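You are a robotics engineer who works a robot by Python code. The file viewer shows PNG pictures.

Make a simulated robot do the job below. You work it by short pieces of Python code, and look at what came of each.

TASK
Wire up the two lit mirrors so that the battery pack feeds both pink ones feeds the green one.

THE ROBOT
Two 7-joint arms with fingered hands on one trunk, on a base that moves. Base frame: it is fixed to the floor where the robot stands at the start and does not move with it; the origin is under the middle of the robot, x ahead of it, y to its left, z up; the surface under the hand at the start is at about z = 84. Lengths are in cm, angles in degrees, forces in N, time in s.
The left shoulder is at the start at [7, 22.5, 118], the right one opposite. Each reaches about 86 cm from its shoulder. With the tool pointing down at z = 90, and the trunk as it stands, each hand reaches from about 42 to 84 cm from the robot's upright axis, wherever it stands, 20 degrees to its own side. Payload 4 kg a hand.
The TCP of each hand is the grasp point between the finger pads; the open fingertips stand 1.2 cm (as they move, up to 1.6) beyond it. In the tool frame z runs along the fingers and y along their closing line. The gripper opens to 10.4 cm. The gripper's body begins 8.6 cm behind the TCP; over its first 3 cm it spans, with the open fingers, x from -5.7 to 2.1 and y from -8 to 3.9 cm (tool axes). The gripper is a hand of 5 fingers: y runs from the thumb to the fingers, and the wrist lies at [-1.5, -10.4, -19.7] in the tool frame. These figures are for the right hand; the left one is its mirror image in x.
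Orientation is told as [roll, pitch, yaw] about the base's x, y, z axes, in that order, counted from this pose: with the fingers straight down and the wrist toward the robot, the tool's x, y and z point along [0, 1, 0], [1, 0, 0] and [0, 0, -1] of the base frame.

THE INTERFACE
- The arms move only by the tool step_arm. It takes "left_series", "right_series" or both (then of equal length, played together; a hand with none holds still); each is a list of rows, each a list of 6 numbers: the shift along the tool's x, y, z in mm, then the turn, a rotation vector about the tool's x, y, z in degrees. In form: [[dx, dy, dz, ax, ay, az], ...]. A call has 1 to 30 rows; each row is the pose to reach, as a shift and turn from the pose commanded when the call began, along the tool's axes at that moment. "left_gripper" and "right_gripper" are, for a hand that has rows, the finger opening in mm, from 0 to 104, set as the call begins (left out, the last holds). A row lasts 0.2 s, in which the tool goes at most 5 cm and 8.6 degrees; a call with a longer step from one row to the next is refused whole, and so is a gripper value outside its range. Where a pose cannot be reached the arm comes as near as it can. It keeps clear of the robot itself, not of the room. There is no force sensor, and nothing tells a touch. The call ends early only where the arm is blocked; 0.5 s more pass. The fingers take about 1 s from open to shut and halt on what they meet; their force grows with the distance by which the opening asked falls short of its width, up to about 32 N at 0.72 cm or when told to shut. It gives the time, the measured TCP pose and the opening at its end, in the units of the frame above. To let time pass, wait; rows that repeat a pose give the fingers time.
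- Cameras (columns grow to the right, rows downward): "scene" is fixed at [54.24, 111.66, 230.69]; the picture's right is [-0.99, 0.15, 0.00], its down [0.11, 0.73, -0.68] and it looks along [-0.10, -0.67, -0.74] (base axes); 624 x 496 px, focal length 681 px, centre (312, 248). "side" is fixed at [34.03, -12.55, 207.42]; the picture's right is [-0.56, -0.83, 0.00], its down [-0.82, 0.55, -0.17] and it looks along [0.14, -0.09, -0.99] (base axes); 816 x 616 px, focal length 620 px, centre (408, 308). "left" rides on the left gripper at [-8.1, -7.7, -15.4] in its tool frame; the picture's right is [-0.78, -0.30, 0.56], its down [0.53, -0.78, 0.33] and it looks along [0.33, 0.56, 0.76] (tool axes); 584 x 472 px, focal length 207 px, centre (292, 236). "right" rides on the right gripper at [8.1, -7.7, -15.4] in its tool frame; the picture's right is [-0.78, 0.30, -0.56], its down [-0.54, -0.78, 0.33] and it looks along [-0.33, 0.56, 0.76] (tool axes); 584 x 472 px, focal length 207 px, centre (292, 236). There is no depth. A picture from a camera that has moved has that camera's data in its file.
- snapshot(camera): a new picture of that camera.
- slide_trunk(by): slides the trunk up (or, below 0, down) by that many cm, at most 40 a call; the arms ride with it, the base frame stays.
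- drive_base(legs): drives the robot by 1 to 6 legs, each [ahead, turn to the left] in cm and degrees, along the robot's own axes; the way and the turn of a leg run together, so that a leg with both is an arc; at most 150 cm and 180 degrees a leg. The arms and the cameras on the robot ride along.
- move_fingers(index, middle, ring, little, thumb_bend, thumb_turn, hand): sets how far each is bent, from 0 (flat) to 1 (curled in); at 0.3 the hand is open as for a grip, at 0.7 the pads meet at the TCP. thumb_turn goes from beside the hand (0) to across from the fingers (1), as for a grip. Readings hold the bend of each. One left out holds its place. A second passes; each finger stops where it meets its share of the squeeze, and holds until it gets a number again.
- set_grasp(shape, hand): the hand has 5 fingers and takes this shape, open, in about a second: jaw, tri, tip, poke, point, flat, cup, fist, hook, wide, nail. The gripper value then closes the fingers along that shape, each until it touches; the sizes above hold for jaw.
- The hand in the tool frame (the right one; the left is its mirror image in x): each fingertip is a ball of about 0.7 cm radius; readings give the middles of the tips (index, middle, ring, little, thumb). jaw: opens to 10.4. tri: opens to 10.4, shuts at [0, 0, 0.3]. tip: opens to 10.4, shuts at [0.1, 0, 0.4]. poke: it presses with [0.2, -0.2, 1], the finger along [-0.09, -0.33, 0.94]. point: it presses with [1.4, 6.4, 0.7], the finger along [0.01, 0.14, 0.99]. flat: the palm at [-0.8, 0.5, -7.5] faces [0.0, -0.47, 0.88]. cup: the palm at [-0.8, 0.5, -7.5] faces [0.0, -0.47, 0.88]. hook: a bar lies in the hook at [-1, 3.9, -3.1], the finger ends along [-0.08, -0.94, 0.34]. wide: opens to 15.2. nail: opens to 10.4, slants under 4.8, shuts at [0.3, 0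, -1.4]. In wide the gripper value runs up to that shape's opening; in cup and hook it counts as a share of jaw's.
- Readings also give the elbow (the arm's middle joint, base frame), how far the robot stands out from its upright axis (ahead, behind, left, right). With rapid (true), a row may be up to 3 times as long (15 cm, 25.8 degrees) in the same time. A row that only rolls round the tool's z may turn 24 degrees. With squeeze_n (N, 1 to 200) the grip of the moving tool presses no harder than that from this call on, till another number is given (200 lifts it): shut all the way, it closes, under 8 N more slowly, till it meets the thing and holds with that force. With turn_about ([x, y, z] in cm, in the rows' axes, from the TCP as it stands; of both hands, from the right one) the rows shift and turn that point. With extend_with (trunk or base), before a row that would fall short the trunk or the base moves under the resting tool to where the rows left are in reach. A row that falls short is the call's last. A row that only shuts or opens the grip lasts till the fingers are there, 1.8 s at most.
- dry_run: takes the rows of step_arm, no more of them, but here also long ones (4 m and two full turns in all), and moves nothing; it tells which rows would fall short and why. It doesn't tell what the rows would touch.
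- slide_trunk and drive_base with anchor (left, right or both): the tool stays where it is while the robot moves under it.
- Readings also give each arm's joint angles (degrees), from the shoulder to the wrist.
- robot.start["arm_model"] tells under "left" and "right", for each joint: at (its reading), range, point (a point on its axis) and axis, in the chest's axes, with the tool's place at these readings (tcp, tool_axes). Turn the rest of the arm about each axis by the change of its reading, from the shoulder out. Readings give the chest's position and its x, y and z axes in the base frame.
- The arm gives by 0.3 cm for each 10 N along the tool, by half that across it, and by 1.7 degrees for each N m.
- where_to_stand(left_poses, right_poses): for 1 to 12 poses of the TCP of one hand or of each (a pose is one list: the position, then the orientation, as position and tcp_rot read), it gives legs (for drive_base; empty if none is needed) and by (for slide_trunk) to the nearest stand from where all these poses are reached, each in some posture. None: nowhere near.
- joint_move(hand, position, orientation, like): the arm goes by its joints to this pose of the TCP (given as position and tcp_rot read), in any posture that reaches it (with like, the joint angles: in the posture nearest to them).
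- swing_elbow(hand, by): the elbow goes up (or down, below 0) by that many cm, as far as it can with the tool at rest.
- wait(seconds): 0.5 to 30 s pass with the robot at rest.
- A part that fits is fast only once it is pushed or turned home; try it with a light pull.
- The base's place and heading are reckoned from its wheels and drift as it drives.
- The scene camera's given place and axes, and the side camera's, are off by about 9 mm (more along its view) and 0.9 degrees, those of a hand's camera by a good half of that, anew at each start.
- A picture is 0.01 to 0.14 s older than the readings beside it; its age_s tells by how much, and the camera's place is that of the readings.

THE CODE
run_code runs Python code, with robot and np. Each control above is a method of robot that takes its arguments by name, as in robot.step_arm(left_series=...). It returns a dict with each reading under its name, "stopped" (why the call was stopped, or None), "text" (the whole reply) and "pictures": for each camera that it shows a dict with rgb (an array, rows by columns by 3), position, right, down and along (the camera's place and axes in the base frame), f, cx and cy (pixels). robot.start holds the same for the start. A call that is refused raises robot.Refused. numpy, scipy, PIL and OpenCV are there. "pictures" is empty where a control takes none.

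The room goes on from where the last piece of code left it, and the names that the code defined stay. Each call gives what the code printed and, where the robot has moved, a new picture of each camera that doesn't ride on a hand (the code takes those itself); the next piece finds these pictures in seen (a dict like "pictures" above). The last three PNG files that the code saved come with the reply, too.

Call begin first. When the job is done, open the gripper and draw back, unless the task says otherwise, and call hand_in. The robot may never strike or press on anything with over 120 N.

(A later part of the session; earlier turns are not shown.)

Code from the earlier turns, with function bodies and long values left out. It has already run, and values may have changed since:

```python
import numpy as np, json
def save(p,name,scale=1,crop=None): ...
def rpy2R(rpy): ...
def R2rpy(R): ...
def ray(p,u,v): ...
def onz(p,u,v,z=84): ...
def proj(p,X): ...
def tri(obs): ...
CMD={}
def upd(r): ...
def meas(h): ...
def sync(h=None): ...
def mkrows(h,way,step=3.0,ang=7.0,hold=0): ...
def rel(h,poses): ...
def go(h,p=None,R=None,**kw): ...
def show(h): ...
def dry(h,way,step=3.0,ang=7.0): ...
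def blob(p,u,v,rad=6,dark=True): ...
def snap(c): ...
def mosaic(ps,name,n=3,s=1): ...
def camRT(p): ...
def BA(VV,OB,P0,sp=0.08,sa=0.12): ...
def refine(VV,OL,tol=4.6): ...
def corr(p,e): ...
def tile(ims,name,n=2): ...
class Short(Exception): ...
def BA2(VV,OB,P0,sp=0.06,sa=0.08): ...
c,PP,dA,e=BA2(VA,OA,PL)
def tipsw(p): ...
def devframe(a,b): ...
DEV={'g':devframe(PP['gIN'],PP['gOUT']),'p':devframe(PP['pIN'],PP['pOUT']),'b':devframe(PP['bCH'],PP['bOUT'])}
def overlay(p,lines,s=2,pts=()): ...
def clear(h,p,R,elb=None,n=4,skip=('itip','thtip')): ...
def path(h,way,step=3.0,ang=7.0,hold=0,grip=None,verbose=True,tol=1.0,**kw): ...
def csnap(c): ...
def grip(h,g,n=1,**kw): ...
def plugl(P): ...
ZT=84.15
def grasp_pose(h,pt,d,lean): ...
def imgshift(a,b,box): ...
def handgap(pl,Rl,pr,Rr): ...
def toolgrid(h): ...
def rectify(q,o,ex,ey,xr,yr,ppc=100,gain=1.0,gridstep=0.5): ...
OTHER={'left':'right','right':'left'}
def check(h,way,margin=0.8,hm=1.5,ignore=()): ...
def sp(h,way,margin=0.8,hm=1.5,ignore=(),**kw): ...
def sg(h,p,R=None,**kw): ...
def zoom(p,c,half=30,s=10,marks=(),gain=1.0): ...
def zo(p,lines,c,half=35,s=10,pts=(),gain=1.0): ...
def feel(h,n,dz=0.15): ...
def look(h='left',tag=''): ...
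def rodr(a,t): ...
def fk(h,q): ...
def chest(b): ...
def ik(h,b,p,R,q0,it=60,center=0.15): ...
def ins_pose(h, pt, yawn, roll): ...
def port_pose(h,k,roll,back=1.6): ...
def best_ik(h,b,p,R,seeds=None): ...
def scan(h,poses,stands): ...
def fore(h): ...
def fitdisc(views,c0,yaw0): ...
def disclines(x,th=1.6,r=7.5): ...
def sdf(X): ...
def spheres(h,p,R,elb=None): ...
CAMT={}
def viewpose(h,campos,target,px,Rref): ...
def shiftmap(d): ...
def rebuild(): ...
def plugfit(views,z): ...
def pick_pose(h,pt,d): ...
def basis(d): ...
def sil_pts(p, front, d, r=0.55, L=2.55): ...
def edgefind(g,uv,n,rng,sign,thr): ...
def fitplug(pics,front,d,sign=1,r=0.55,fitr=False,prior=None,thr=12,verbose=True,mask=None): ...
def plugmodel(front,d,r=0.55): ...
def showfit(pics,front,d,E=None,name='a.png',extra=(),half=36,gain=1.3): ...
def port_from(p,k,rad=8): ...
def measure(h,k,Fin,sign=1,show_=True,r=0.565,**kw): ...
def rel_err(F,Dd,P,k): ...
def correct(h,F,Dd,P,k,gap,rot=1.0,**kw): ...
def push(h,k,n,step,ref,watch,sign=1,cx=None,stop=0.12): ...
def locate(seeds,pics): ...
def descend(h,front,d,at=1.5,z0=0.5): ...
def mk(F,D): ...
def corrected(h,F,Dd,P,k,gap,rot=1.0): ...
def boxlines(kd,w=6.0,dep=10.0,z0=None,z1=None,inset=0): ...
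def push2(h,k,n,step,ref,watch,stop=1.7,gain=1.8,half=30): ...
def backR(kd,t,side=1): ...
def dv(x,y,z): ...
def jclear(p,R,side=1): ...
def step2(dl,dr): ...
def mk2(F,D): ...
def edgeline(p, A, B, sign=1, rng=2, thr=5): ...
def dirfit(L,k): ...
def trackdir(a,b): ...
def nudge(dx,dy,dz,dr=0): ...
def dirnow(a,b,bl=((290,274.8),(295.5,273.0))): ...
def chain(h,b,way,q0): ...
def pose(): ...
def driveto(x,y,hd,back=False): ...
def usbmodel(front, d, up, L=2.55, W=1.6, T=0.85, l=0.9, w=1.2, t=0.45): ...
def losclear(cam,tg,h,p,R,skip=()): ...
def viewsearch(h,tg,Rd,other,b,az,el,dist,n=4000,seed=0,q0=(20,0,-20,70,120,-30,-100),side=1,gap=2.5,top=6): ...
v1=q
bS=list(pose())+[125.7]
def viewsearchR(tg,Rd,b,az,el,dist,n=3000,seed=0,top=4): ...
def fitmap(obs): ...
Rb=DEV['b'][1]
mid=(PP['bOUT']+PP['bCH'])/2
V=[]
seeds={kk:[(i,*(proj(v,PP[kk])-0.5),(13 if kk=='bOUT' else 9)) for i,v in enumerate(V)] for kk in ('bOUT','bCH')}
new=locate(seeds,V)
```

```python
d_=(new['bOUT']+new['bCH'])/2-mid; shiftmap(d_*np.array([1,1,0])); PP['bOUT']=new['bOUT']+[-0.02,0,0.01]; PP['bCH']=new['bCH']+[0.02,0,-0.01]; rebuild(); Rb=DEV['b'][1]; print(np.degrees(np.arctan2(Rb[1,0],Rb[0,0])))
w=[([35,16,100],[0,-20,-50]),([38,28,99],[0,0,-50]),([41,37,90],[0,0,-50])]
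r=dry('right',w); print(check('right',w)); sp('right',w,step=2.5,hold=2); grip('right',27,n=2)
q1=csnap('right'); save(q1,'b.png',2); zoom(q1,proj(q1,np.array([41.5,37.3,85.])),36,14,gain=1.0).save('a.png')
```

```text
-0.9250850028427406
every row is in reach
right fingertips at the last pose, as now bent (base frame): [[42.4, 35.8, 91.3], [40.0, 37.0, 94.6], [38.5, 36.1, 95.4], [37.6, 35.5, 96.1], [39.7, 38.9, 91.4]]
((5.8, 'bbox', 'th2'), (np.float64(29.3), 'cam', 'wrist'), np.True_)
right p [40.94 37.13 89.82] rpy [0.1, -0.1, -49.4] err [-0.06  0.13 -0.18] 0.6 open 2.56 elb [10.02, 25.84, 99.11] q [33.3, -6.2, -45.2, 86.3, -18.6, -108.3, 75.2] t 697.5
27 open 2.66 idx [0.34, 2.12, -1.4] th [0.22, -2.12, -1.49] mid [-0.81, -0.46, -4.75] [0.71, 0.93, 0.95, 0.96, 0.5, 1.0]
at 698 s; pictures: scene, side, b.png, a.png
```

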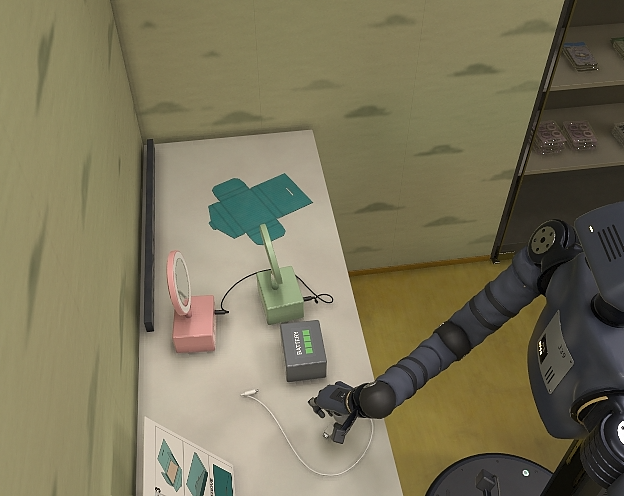

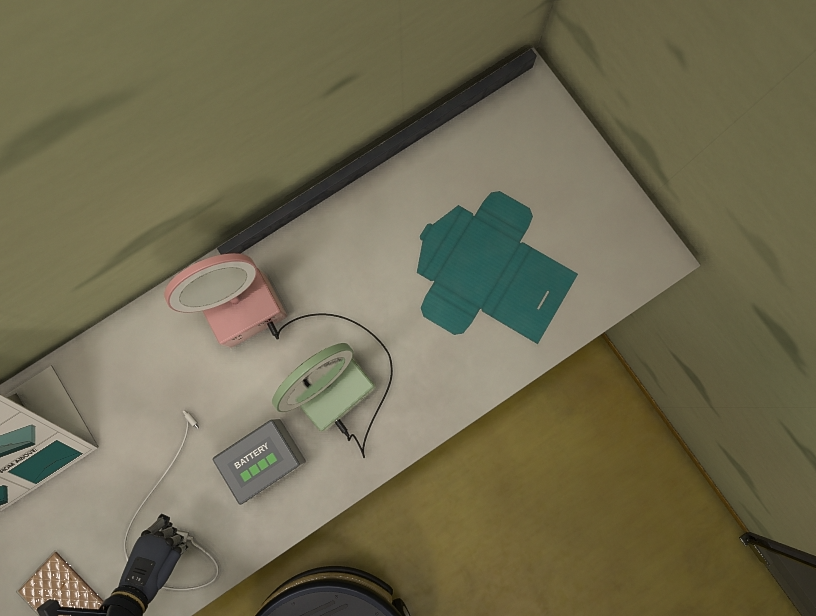

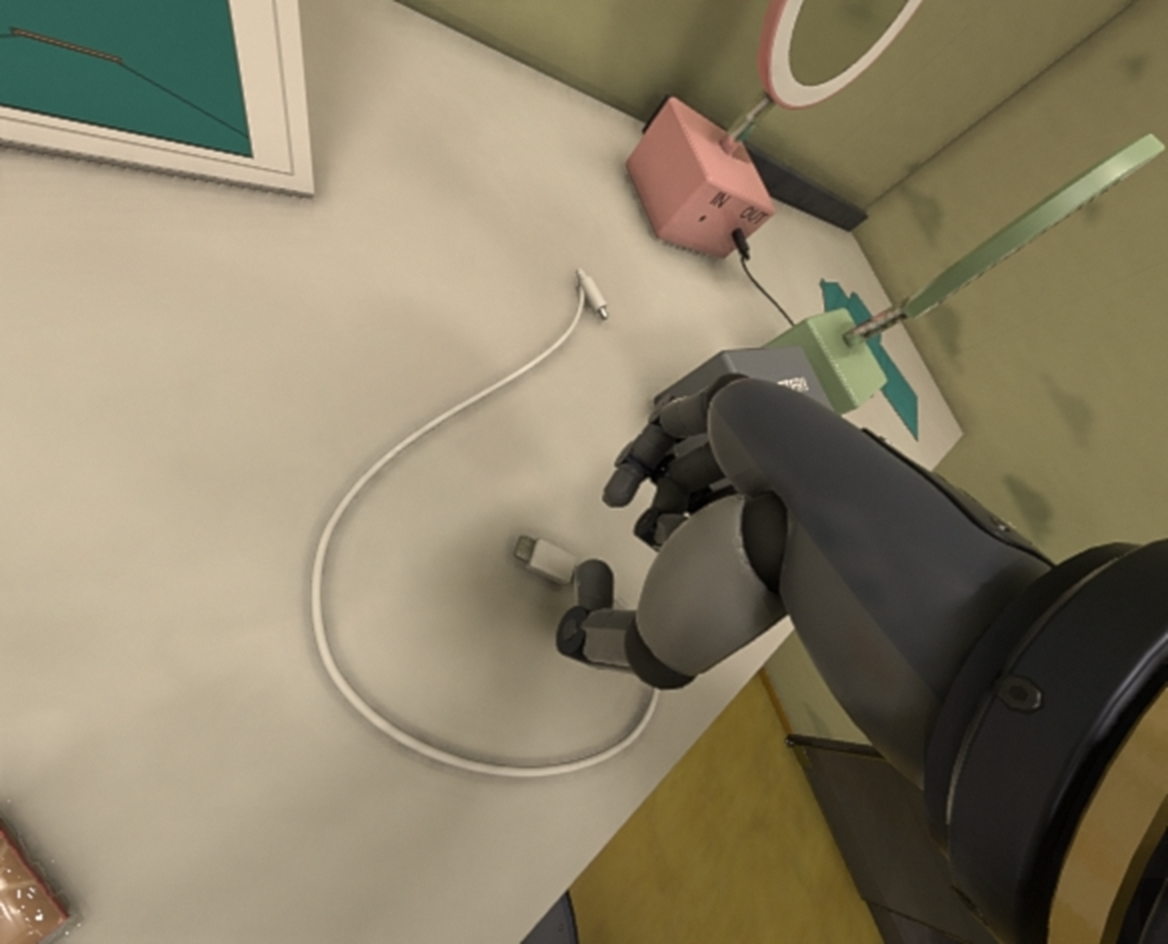

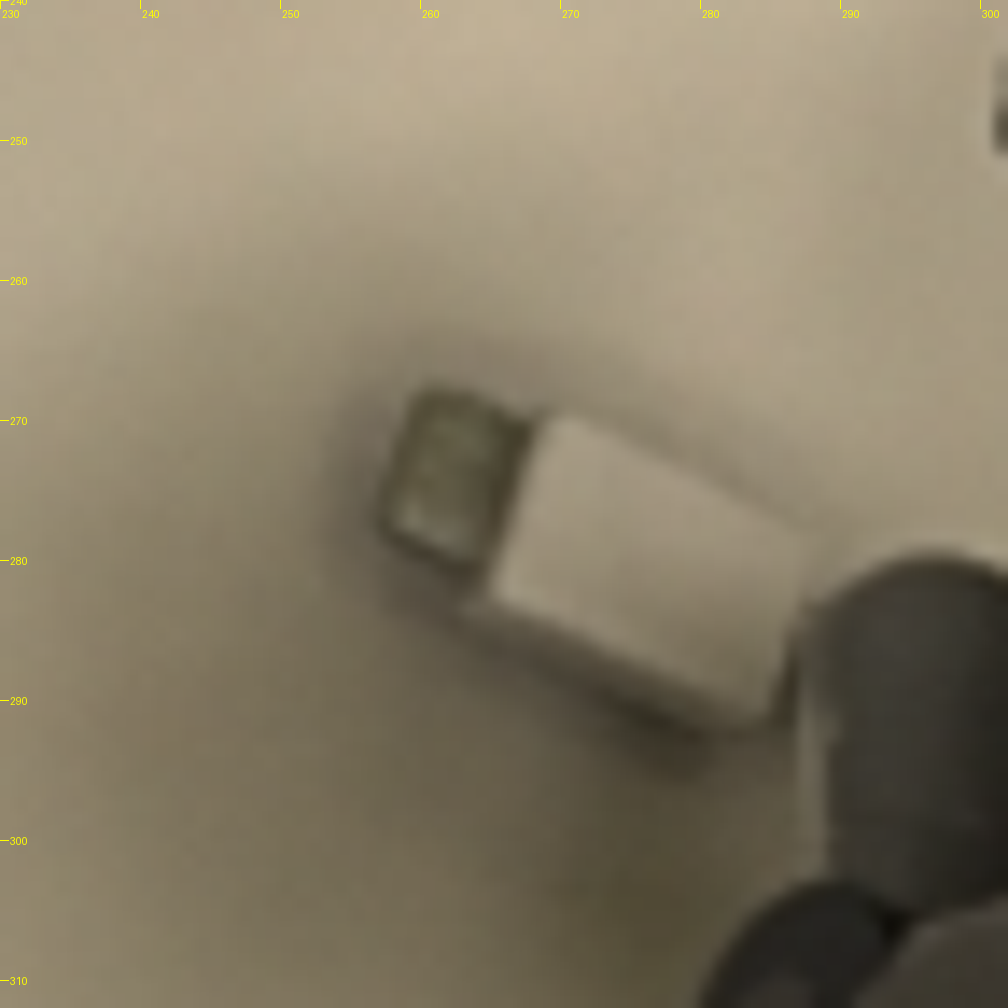

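```python
C=np.array([onz(q1,*uv,ZT+0.85) for uv in ((269.2,268.7),(264.8,282.8),(288.7,278.3),(284.7,291.8))]); print(C)
fU=(C[0]+C[1])/2; d_=fU-(C[2]+C[3])/2; w_=(C[1]-C[0]+C[3]-C[2])/2; print(np.linalg.norm(d_),np.degrees(np.arctan2(d_[1],d_[0])),np.linalg.norm(w_),np.degrees(np.arctan2(w_[1],w_[0]))-90)
dU=d_/np.linalg.norm(d_); fU[2]=ZT+0.425
r=upd(robot.swing_elbow(hand='right',by=9)); show('right')
g=descend('right',fU,dU,at=1.7,z0=1.3)
q2=csnap('right'); zo(q2,usbmodel(fU,dU,np.array([0,0,1.])),fU-dU,36,14,gain=1.2).save('a.png'); print(q2['tips'])
```

```text
[[42.1  36.59 85.  ]
 [40.93 37.73 85.  ]
 [40.25 34.73 85.  ]
 [39.14 35.9  85.  ]]
2.5900853951292513 45.47946361092879 1.6231604512547035 44.56894903452425
right p [41.05 37.09 89.78] rpy [0.2, -0.2, -49.6] err [ 0.05  0.09 -0.22] 0.5 open 2.66 elb [18.02, 16.95, 108.22] q [58.0, 7.3, -78.1, 86.5, 22.2, -107.4, 106.5] t 699.5
[40.15 35.7  83.4 ] [  0.     0.   -44.52]
right p [40.17 35.88 85.76] rpy [0.0, -0.2, -44.1] err [ 0.02  0.18 -0.14] 0.5 open 2.66 elb [15.99, 14.95, 106.47] q [54.6, 11.2, -80.7, 88.1, 19.5, -100.5, 104.0] t 700.3
right p [40.05 35.62 84.84] rpy [0.0, -0.1, -44.0] err [-0.08  0.05  0.04] 0.5 open 2.66 elb [15.86, 15.04, 106.52] q [54.3, 11.4, -82.0, 87.0, 19.4, -98.7, 104.9] t 701.2
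[[0.34, 2.12, -1.4], [-0.81, -0.46, -4.75], [-2.48, -0.73, -5.47], [-3.6, -0.76, -6.16], [0.22, -2.12, -1.49]]
at 701 s; pictures: scene, side, a.png
```

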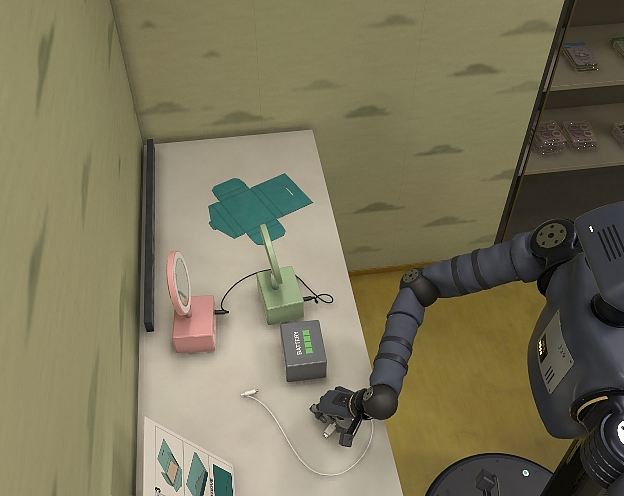

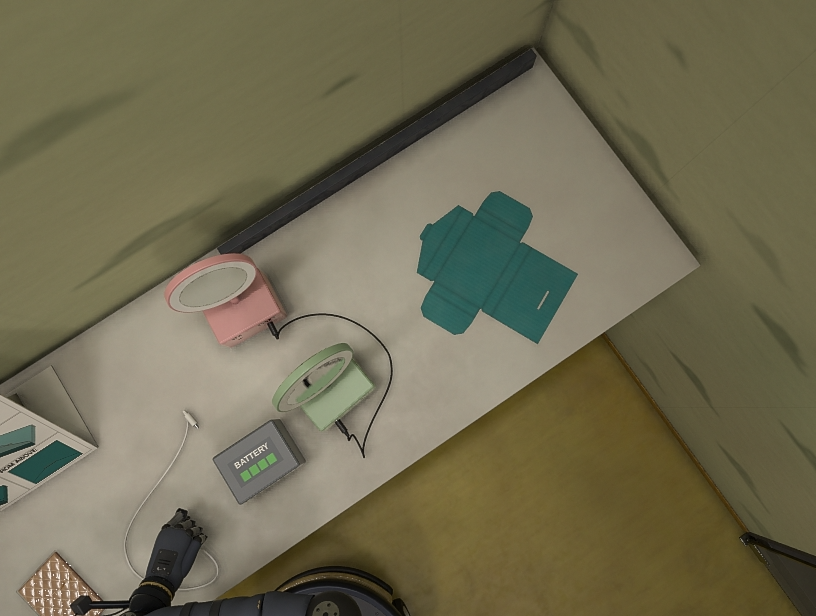

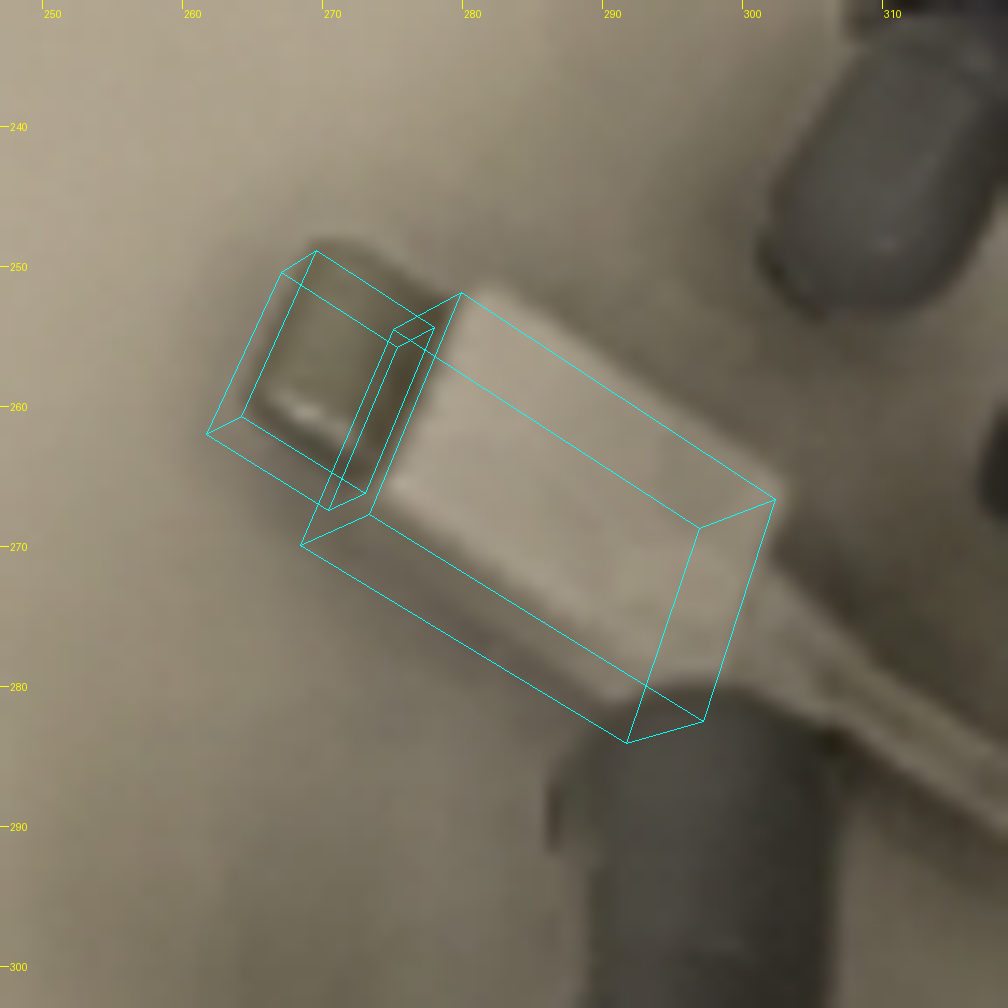

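```python
C=np.array([onz(q2,*uv,ZT+0.85) for uv in ((281,250.6),(274.5,266),(303.8,265.3))]); pos,R=meas('right'); print([(R.T@(c-pos)).round(2) for c in C])
fc=R.T@((C[0]+C[1])/2-pos); dy=fc[1]-(-0.08); dx=fc[0]-(0.28+1.7); print(dx,dy)
go('right',CMD['right'][0]+R[:,1]*dy+R[:,0]*dx,hold=1)
p_=CMD['right'][0].copy(); p_[2]=83.75; go('right',p_,step=0.5,hold=2)
q=feel('right',3,0.13); zoom(q,(295,262),36,14,gain=1.3).save('a.png')
```

```text
[array([ 2.08,  0.94, -0.16]), array([ 2.1 , -0.63, -0.16]), array([-0.53,  0.96, -0.16])]
0.10915464367881578 0.23602908007358459
right p [40.38 35.65 84.81] rpy [0.0, -0.1, -44.0] err [0.   0.16 0.01] 0.5 open 2.66 elb [16.32, 15.14, 106.52] q [54.4, 11.3, -81.9, 86.5, 19.5, -98.5, 104.7] t 701.7
right p [40.35 35.54 83.62] rpy [0.0, -0.1, -44.0] err [-0.03  0.05 -0.13] 0.5 open 2.66 elb [15.69, 15.11, 106.17] q [53.5, 11.1, -82.3, 85.2, 18.7, -97.1, 104.8] t 702.8
83.62 [40.28 35.59 83.58] dz -0.04 [0.34, 2.12, -1.4] [0.22, -2.12, -1.49] idx [ 0.16 -0.42] th [0.05 0.37]
83.49 [40.21 35.65 83.41] dz -0.08 [0.34, 2.12, -1.4] [0.22, -2.12, -1.49] idx [ 0.42 -1.16] th [-0.18 -0.18]
83.36 [40.33 35.63 83.28] dz -0.08 [0.34, 2.12, -1.4] [0.22, -2.12, -1.49] idx [ 0.37 -0.29] th [0.01 0.41]
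at 704 s; pictures: scene, side, a.png
```

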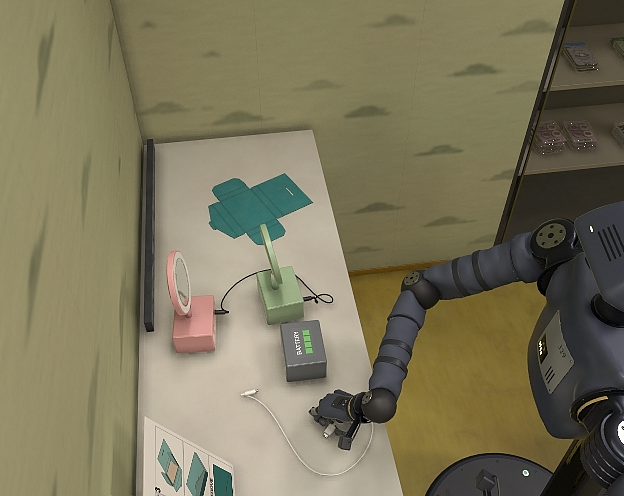

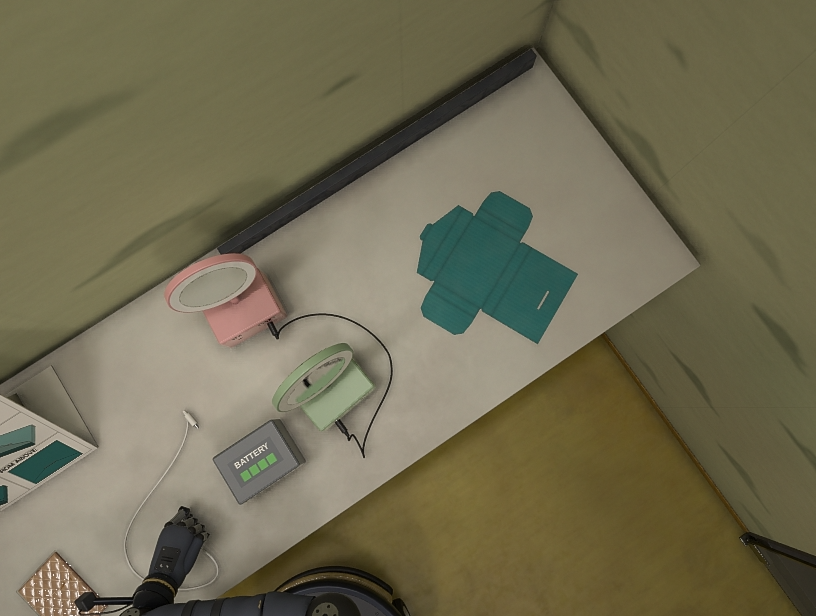

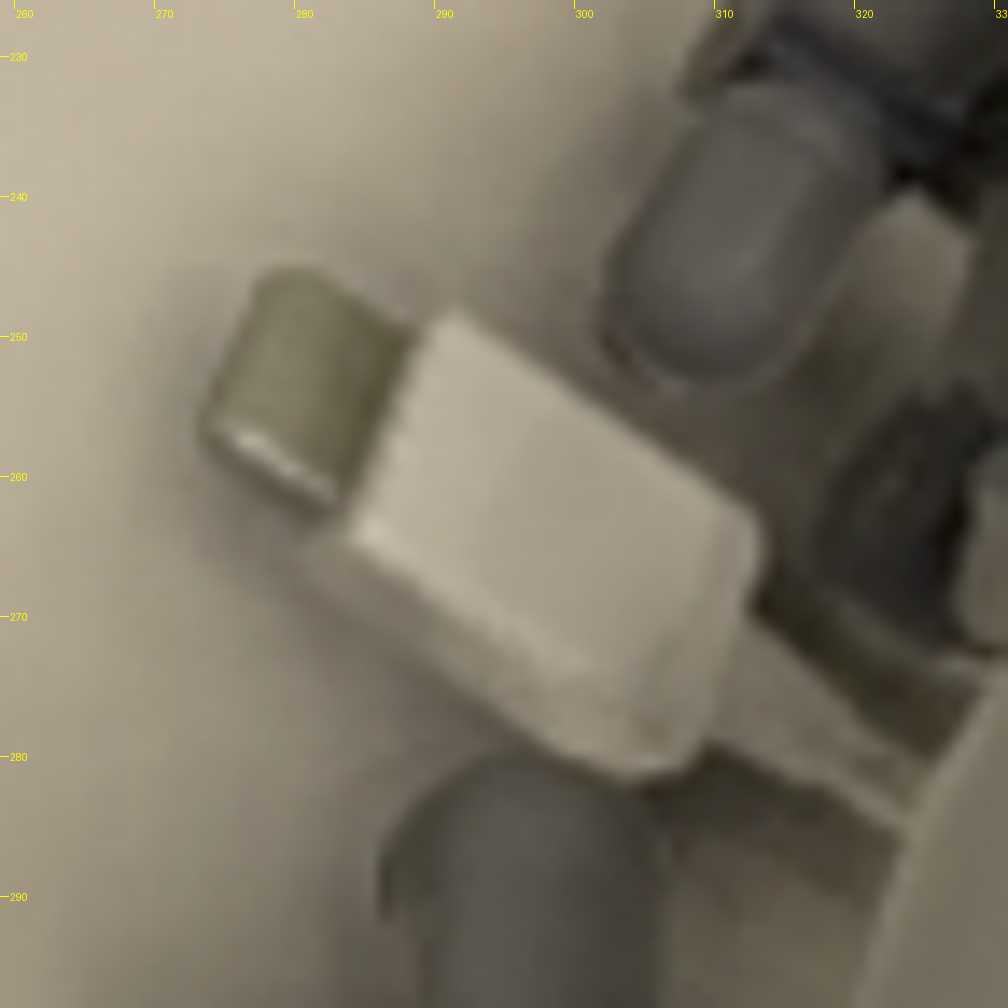

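```python
prev=q
for i in range(2):
    go('right',CMD['right'][0]+[0,0,-0.1],hold=2,verbose=False); q=csnap('right')
    print(CMD['right'][0][2],meas('right')[0],q['tips'][0],q['tips'][4],'plug',imgshift(prev,q,(270,240,296,268)),'idx',imgshift(prev,q,(304,232,320,250)),'th',imgshift(prev,q,(284,282,308,304))); prev=q
qT=q
```

```text
83.26000000000002 [40.34 35.65 83.26] [0.22, 2.07, -1.42] [0.22, -2.12, -1.49] plug [ 0.31 -0.02] idx [0.36 0.64] th [0.07 0.16]
83.16000000000003 [40.37 35.64 83.25] [0.19, 1.97, -1.47] [0.18, -2.19, -1.5] plug [0.04 0.36] idx [-0.16  0.55] th [-0.07  0.74]
at 706 s; pictures: scene, side
```

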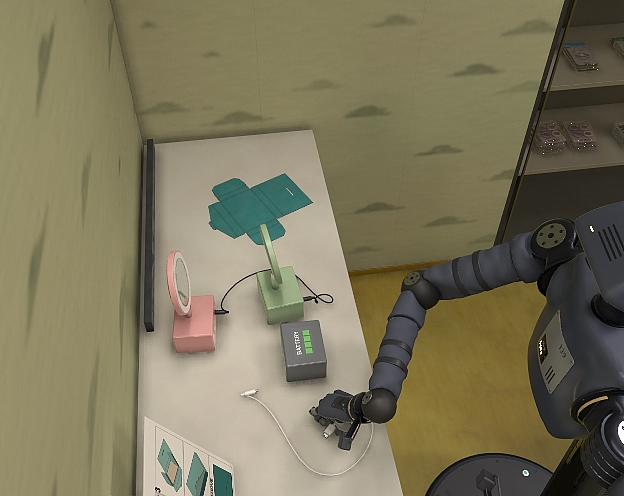

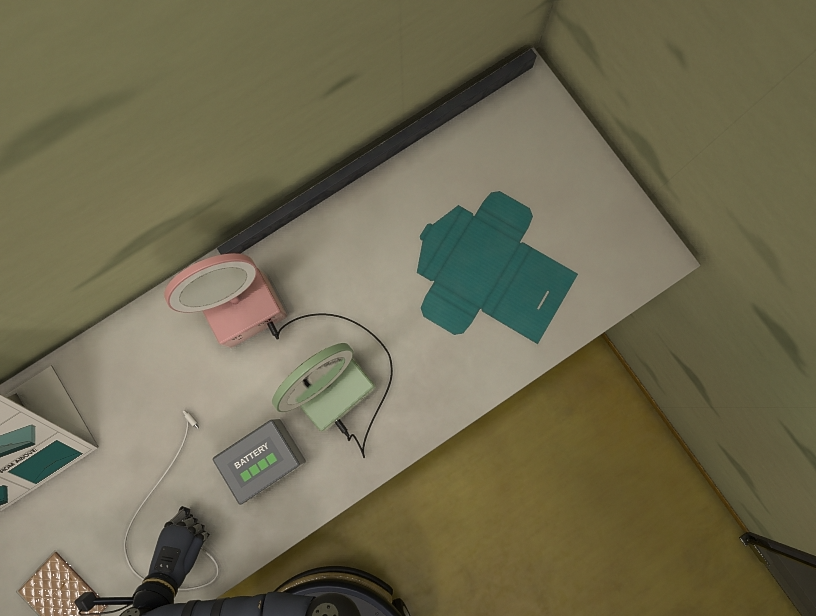

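```python
go('right',CMD['right'][0]+[0,0,0.2],hold=2)
ims=[]; look('right','open')
grip('right',0,squeeze_n=5); grip('right',0,n=2); qa=look('right','5N')
grip('right',0,squeeze_n=14); grip('right',0,n=1); qb=look('right','14N')
go('right',CMD['right'][0]+[0,0,3],step=0.8,hold=2); qc=look('right','up')
tile(ims,'a.png',4)
```

```text
right p [40.3  35.63 83.4 ] rpy [0.1, -0.2, -44.1] err [-0.08  0.14  0.04] 0.5 open 2.69 elb [15.48, 15.46, 106.15] q [53.2, 10.9, -82.3, 84.8, 18.3, -96.8, 104.9] t 706.8
open 2.69 [0.23, 2.23, -1.39] [0.2, -2.14, -1.48] [0.71, 0.93, 0.95, 0.96, 0.5, 1.0]
0 open 1.49 idx [0.27, 1.31, -1.47] th [0.29, -1.69, -1.61] mid [-0.79, -0.44, -4.84] [0.74, 0.94, 0.96, 0.97, 0.5, 1.0]
0 open 1.29 idx [0.27, 1.31, -1.47] th [0.35, -1.54, -1.51] mid [-0.85, -0.34, -5.53] [0.73, 0.99, 1.0, 1.0, 0.5, 1.0]
5N 1.29 [0.27, 1.31, -1.47] [0.35, -1.54, -1.51] [0.73, 0.99, 1.0, 1.0, 0.5, 1.0]
0 open 1.19 idx [0.27, 1.31, -1.47] th [0.35, -1.54, -1.51] mid [-0.73, -0.18, -5.82] [0.74, 1.0, 1.0, 1.0, 0.5, 1.0]
0 open 1.17 idx [0.3, 1.26, -1.32] th [0.35, -1.54, -1.51] mid [-0.88, -0.35, -5.78] [0.74, 1.0, 1.0, 1.0, 0.5, 1.0]
14N 1.17 [0.3, 1.26, -1.32] [0.35, -1.54, -1.51] [0.74, 1.0, 1.0, 1.0, 0.5, 1.0]
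right p [40.26 35.65 86.31] rpy [0.0, -0.2, -44.1] err [-0.12  0.16 -0.05] 0.5 open 1.14 elb [16.09, 15.05, 106.93] q [54.9, 11.4, -80.3, 88.2, 19.7, -100.7, 103.7] t 711.0
up 1.14 [0.3, 1.26, -1.32] [0.24, -1.55, -1.48] [0.73, 1.0, 1.0, 1.0, 0.5, 1.0]
at 711 s; pictures: scene, side, a.png
```

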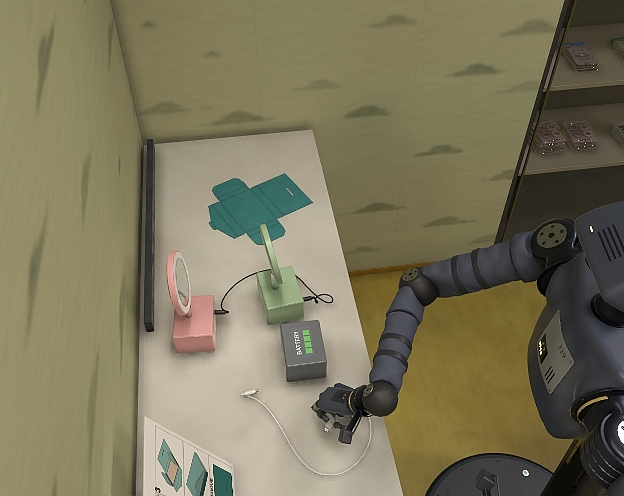

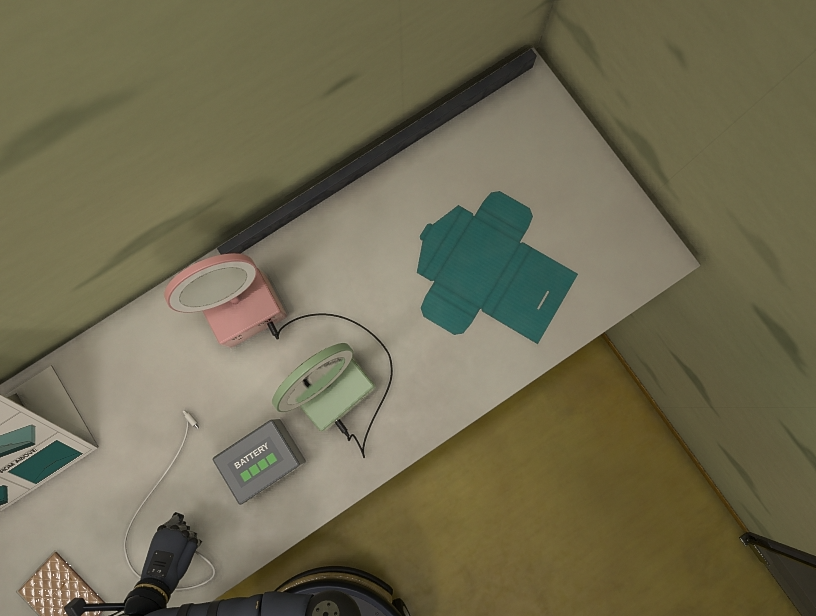

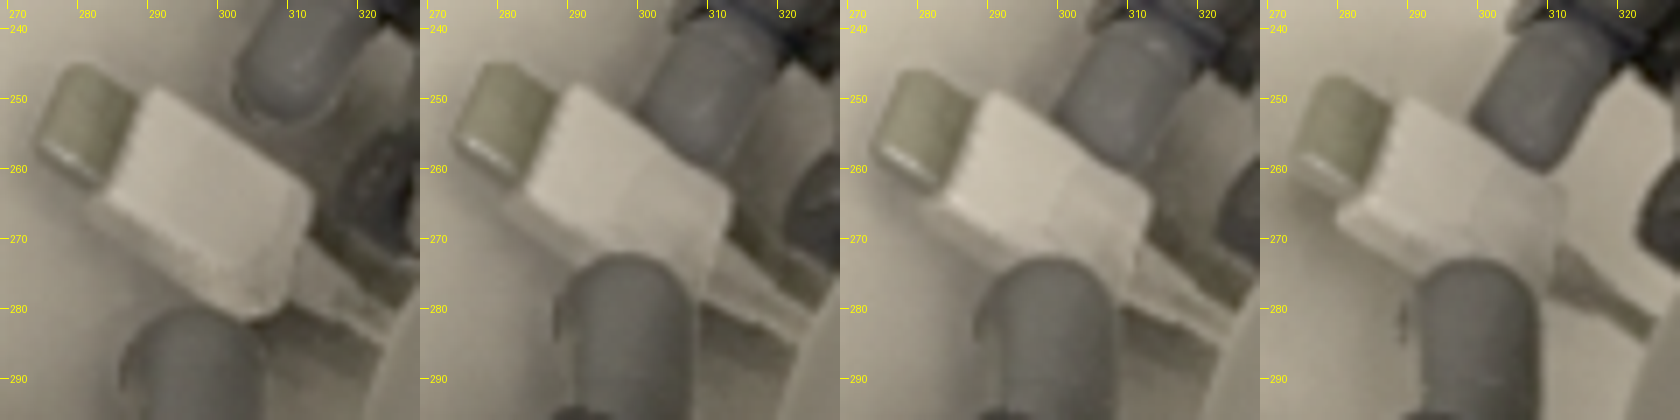

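```python
h='right';k='bOUT'
pI,RI=port_pose('right','bOUT',0,back=4.6); print(pI,R2rpy(RI))
w=[([37,33,90],[0,0,-55]),([33,25,90],[0,0,-78]),([32.5,14,88.5],RI),(pI,RI)]
print(check('right',w)); r=dry('right',w)
if 'every row' in r['text']:
    sp('right',w,step=2,hold=2); ims=[]; q=look('right','at'); save(q,'b.png',2); print(fore('right'))
    bS=list(pose())+[125.7]
    oth=[port_pose('right','bOUT',0,back=bk) for bk in (4.6,3.2,1.7)]
    o1=viewsearch('left',PP['bOUT']-0.3*Rb[:,0],Rb,oth,bS,(45,80),(3,25),(15,26),n=12000,top=8)
    o2=viewsearch('left',PP['bOUT']-0.3*Rb[:,0],Rb,oth,bS,(10,45),(-8,25),(15,28),n=12000)
```

```text
[33.77 12.42 86.8 ] [  0.     0.   -90.93]
((3.2, 'bbox', 'i2'), (np.float64(31.3), 'cam', 'wrist'), np.True_)
every row is in reach
right fingertips at the last pose, as now bent (base frame): [[34.1, 11.2, 88.0], [33.0, 12.8, 92.5], [31.2, 13.1, 93.2], [30.1, 13.2, 93.8], [34.0, 14.0, 88.2]]
right p [33.68 12.49 86.81] rpy [0.1, 0.0, -90.4] err [-0.09  0.07  0.01] 0.5 open 1.14 elb [11.97, 1.32, 115.68] q [69.7, 38.2, -95.5, 96.1, 48.7, -103.3, 141.5] t 714.7
at 1.14 [0.3, 1.26, -1.32] [0.24, -1.55, -1.48] [0.74, 1.0, 1.0, 1.0, 0.5, 1.0]
[(12.5, 'bbox'), (18.5, 'table')]
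[47.4 24.3 89.2] [ 19. -56. -87.] [79.  3.] 25.6 [398. 188.] (2.1, 'table', 'th2') 6.5 17 [  29.   -6.  -19.   52.  109.  -44. -117.]
[41.  26.  88.9] [  0. -44.  -3.] [22. 24.] 16.4 [471. 195.] (3.0, 'table', 'th2') 3.3 8 [ 16. -15. -53.  72. 107.  64. -99.]
[36.1 28.  88.2] [ 16. -30. -10.] [18. 21.] 19.2 [424. 118.] (3.4, 'table', 'th2') 3.2 9 [  18.  -14.  -60.   79.  122.   81. -120.]
[38.7 23.4 89.9] [-20. -45.   3.] [23. 25.] 20.5 [417. 250.] (2.7, 'bbox', 'i2') 2.7 10 [ 10. -13. -50.  78. 101.  49. -87.]
[34.5 26.7 85.9] [ 14. -16. -21.] [20. 22.] 21.1 [349. 113.] (2.3, 'table', 'th2') 3.3 13 [  22.  -10.  -61.   84.  145.   81. -131.]
[35.2 29.2 90.2] [ -9. -44.   9.] [23. 23.] 22.2 [497. 198.] (4.3, 'table', 'th2') 5.4 9 [  5. -14. -53.  84.  98.  68. -96.]
[31.8 30.9 86.8] [ 12. -19.  -3.] [22. 23.] 22.1 [432.  59.] (3.0, 'table', 'th2') 6.4 10 [  13.  -13.  -58.   89.  129.   90. -124.]
at 715 s; pictures: scene, side, b.png
```

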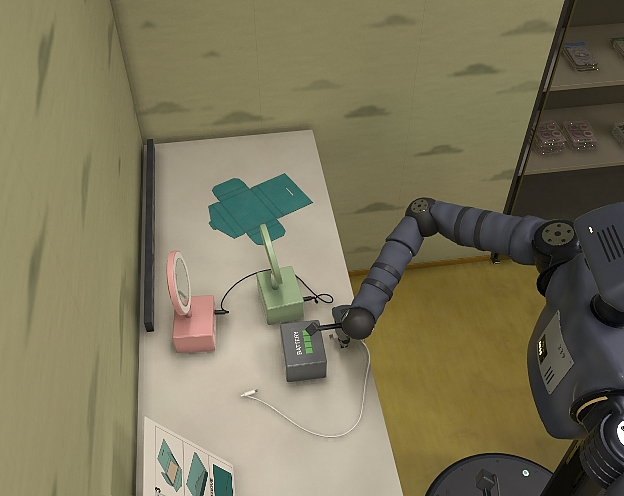

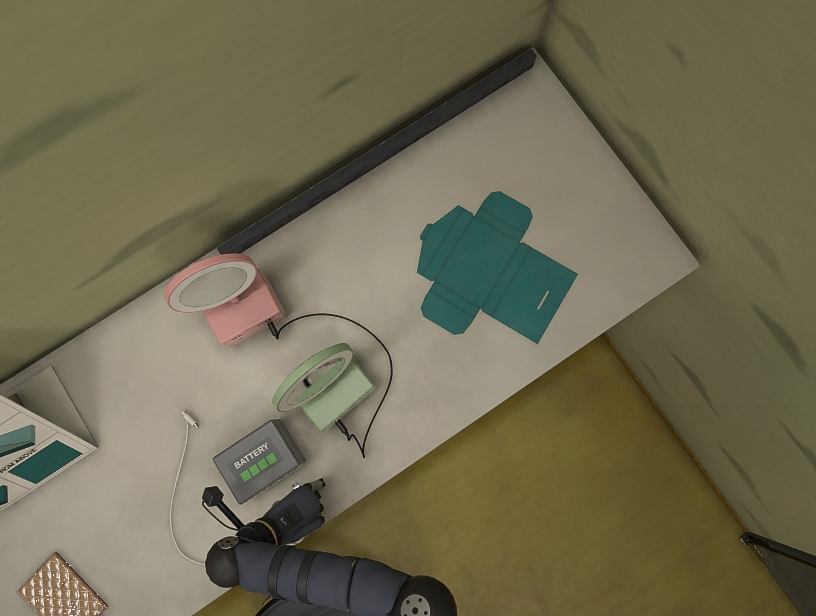

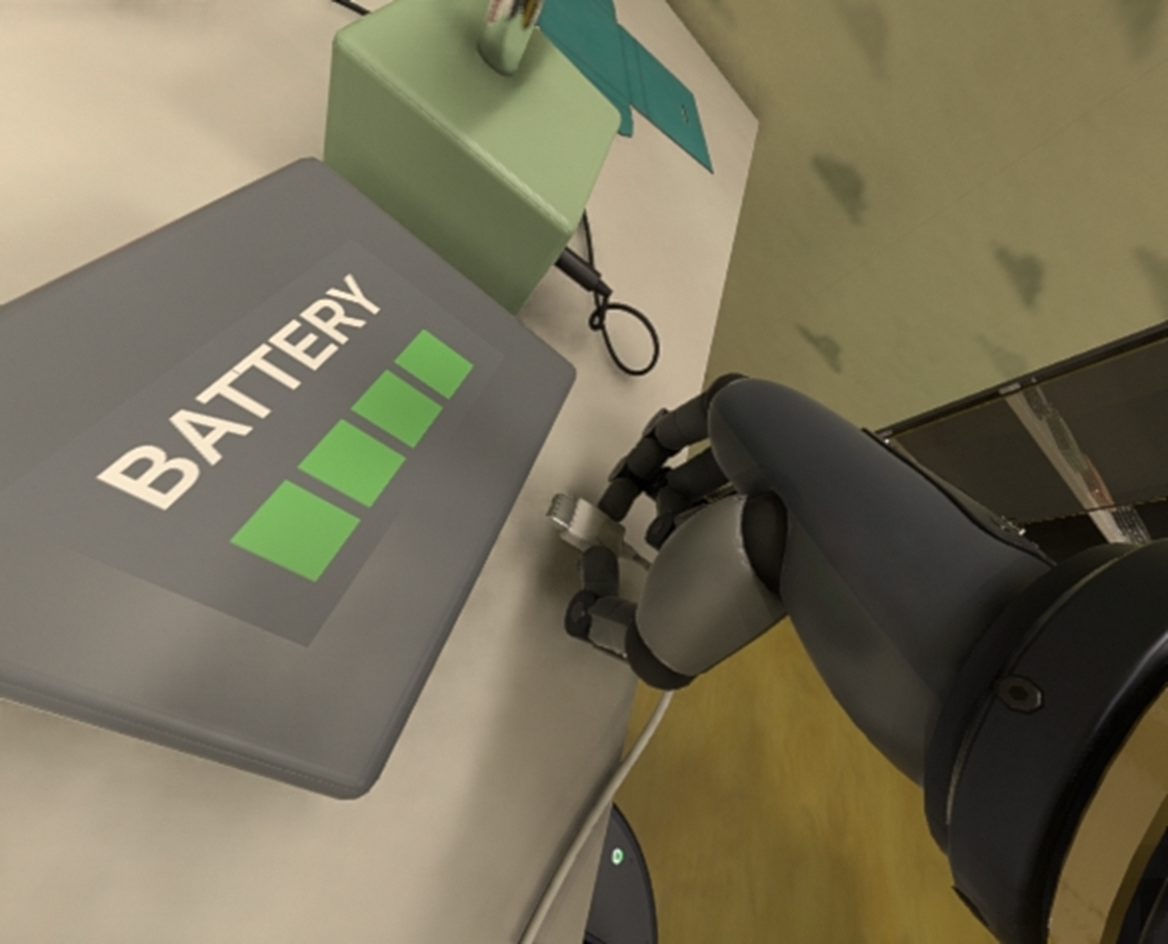

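```python
def gridview(h,tg,Rd,other,b,azs,els,Ds,q0,side=1,gap=2.5,cl=2.0,mm=8,top=8,pxs=None,Rref=(20,-55,-80),los=0.2):
    out=[]
    for A in np.radians(azs):
     for E in np.radians(els):
      for D in Ds:
        cam=tg+D*(Rd@np.array([-np.cos(A)*np.cos(E),side*np.sin(A)*np.cos(E),np.sin(E)]))
        if min(losclear(cam,tg,OTHER[h],*o)[0] for o in other)<los: continue
        for px in pxs:
          p0,R0=viewpose(h,cam,tg,px,list(Rref)); w=(tg-cam)/D
          for ro in range(-45,46,15):
            Q=rodr(w,np.radians(ro)); R=Q@R0; p=cam-R@CAMT[h][0]
            if losclear(cam,tg,h,p,R,skip=('cam','stalk'))[0]<2.0: continue
            if clear(h,p,R,n=1)[0][0]<cl: continue
            hg=min((handgap(p,R,*o) if h=='left' else handgap(*o,p,R))[0] for o in other)
            if hg<gap: continue
            q,e,m,elb=ik(h,b,p,R,q0,it=25)
            if e>0.3 or m<mm: continue
            c2=clear(h,p,R,elb,n=1)[0]
            if c2[0]<cl: continue
            out.append((D+0.1*np.degrees(E)+0.05*np.degrees(A)+0.01*np.hypot(px[0]-292,px[1]-236)-0.05*min(m,30),p,R,np.degrees([A,E]).round(0),D,px,c2,round(hg,1),round(m),q.round(0)))
    out.sort(key=lambda o:o[0])
    for o in out[:top]: print(o[1].round(1),R2rpy(o[2]).round(0),*o[3:])
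    return out
pxs=[(x,y) for x in (400,450,500) for y in (100,160,220,280)]
o1=gridview('left',PP['bOUT']-0.2*Rb[:,0],Rb,oth[1:],bS,(56,62,68,74),(4,9,15),(18,21,24),(25,0,-25,60,105,-30,-110),pxs=pxs,los=0.0,top=14)
```

```text
[49.5 21.6 90.4] [ 23. -53. -69.] [68.  9.] 18 (450, 160) (2.3, 'bbox', 'i2') 3.5 10 [  23.  -13.  -22.   61.  105.  -16. -122.]
[50.6 25.  90.4] [ 26. -51. -61.] [68.  9.] 18 (500, 100) (3.0, 'bbox', 'i2') 4.7 9 [  18.  -14.  -21.   67.   97.   -5. -119.]
[51.9 23.7 90.3] [ 25. -51. -66.] [74.  9.] 18 (500, 100) (2.7, 'bbox', 'i2') 4.8 10 [  24.  -13.  -21.   61.  102.  -11. -120.]
[47.3 22.6 91.2] [ 42. -47. -90.] [68.  4.] 21 (400, 160) (2.6, 'bbox', 'i2') 3.6 16 [  22.   -7.  -28.   68.  101.  -19. -123.]
[47.4 22.3 91.8] [ 40. -42. -89.] [68.  9.] 21 (400, 160) (3.2, 'bbox', 'i2') 2.6 25 [ 30.   2. -46.  71.  77.  -7. -83.]
[48.3 21.6 91.2] [ 42. -47. -96.] [74.  4.] 21 (400, 160) (2.6, 'bbox', 'i2') 3.4 15 [  26.   -8.  -25.   60.  104.  -28. -126.]
[48.1 25.  93.4] [ 59. -36. -91.] [68.  4.] 21 (400, 100) (2.7, 'table', 'cam') 3.0 17 [ 18.  -6. -31.  77.  57.  -8. -95.]
[49.4 23.9 93.4] [ 59. -36. -98.] [74.  4.] 21 (400, 100) (2.7, 'table', 'cam') 2.6 22 [  26.   -1.  -38.   72.   92.   -8. -121.]
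[48.4 21.3 91.7] [ 40. -43. -95.] [74.  9.] 21 (400, 160) (3.1, 'bbox', 'i2') 2.5 20 [  31.   -3.  -36.   64.   96.  -20. -109.]
[48.4 24.6 90.1] [ 22. -58. -69.] [68.  4.] 21 (450, 160) (2.7, 'table', 'cam') 5.5 9 [  17.  -14.  -15.   65.  110.  -24. -130.]
[47.7 24.  93.6] [ 49. -55. -92.] [68.  4.] 21 (450, 160) (2.5, 'table', 'cam') 2.8 9 [  16.  -14.  -16.   69.  109.  -27. -141.]
[48.4 24.4 90.9] [ 23. -53. -69.] [68.  9.] 21 (450, 160) (3.3, 'bbox', 'i2') 4.3 16 [  20.   -7.  -27.   69.  101.  -13. -111.]
[48.9 26.5 92. ] [ 45. -49. -80.] [68.  4.] 21 (450, 100) (2.7, 'table', 'cam') 4.7 12 [  15.  -11.  -22.   74.  100.  -11. -131.]
[48.8 25.3 90.6] [ 40. -36. -79.] [68.  9.] 21 (400, 100) (2.2, 'bbox', 'i2') 4.3 14 [ 19.  -9. -27.  76.  30. -18. -62.]
at 715 s; pictures: none, as the robot has not moved
```

```python
pv,Rv=[(o[1],o[2]) for o in o1 if np.linalg.norm(o[1]-[48.4,24.4,90.9])<0.2][0]
wl=[([40,58,108],[5,-15,-35]),(pv+[-1,14,5],Rv),(pv+[0,5,1],Rv),(pv,Rv)]
print(check('left',wl)); r=dry('left',wl)
if 'every row' in r['text']:
    sp('left',wl[:2],step=3); sp('left',wl[2:],step=1.5,hold=2); show('right')
    a=csnap('left'); b=csnap('right'); overlay(a,boxlines('b',w=6.3),2,[PP['bOUT'],PP['bCH']]).save('b.png')
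    pos,R=meas('right'); UT=[np.array([1.98,-0.12,-1.17]),np.eye(3)@np.diag([1,-1,-1.])]
    def usbw(UT,pos,R): return pos+R@UT[0],R@UT[1]
    F,RF=usbw(UT,pos,R)
    tile([zo(p_,usbmodel(F,RF[:,0],RF[:,2]),F+0.3*RF[:,0],40,10,pts=[PP['bOUT']],gain=1.8) for p_ in (a,b)],'a.png')
```

```text
((3.3, 'bbox', 'i2'), (np.float64(4.7), 'i1', 'cam'), np.True_)
every row is in reach
left fingertips at the last pose, as now bent (base frame): [[47.7, 24.1, 93.0], [46.0, 27.8, 93.4], [46.6, 29.5, 94.0], [47.1, 30.6, 94.5], [46.8, 26.2, 90.1]]
left p [47.44 38.38 95.8 ] rpy [23.0, -53.0, -69.4] err [ 0.    0.03 -0.11] 0.2 open 2.28 elb [15.96, 81.49, 100.23] q [28.2, 31.3, -52.8, 95.7, -69.5, -6.5, 96.5] t 719.5
left p [48.4  24.35 90.91] rpy [23.2, -52.9, -69.5] err [-0.04 -0.   -0.  ] 0.1 open 2.28 elb [18.86, 68.09, 99.13] q [35.0, 8.2, -60.3, 69.6, -99.5, -12.3, 120.2] t 722.4
right p [33.67 12.53 86.8 ] rpy [0.1, 0.0, -90.4] err [-0.1   0.11 -0.  ] 0.5 open 1.14 elb [12.09, 1.34, 116.08] q [69.9, 38.1, -96.0, 96.0, 48.9, -103.0, 141.8] t 722.4
at 722 s; pictures: scene, side, b.png, a.png
```

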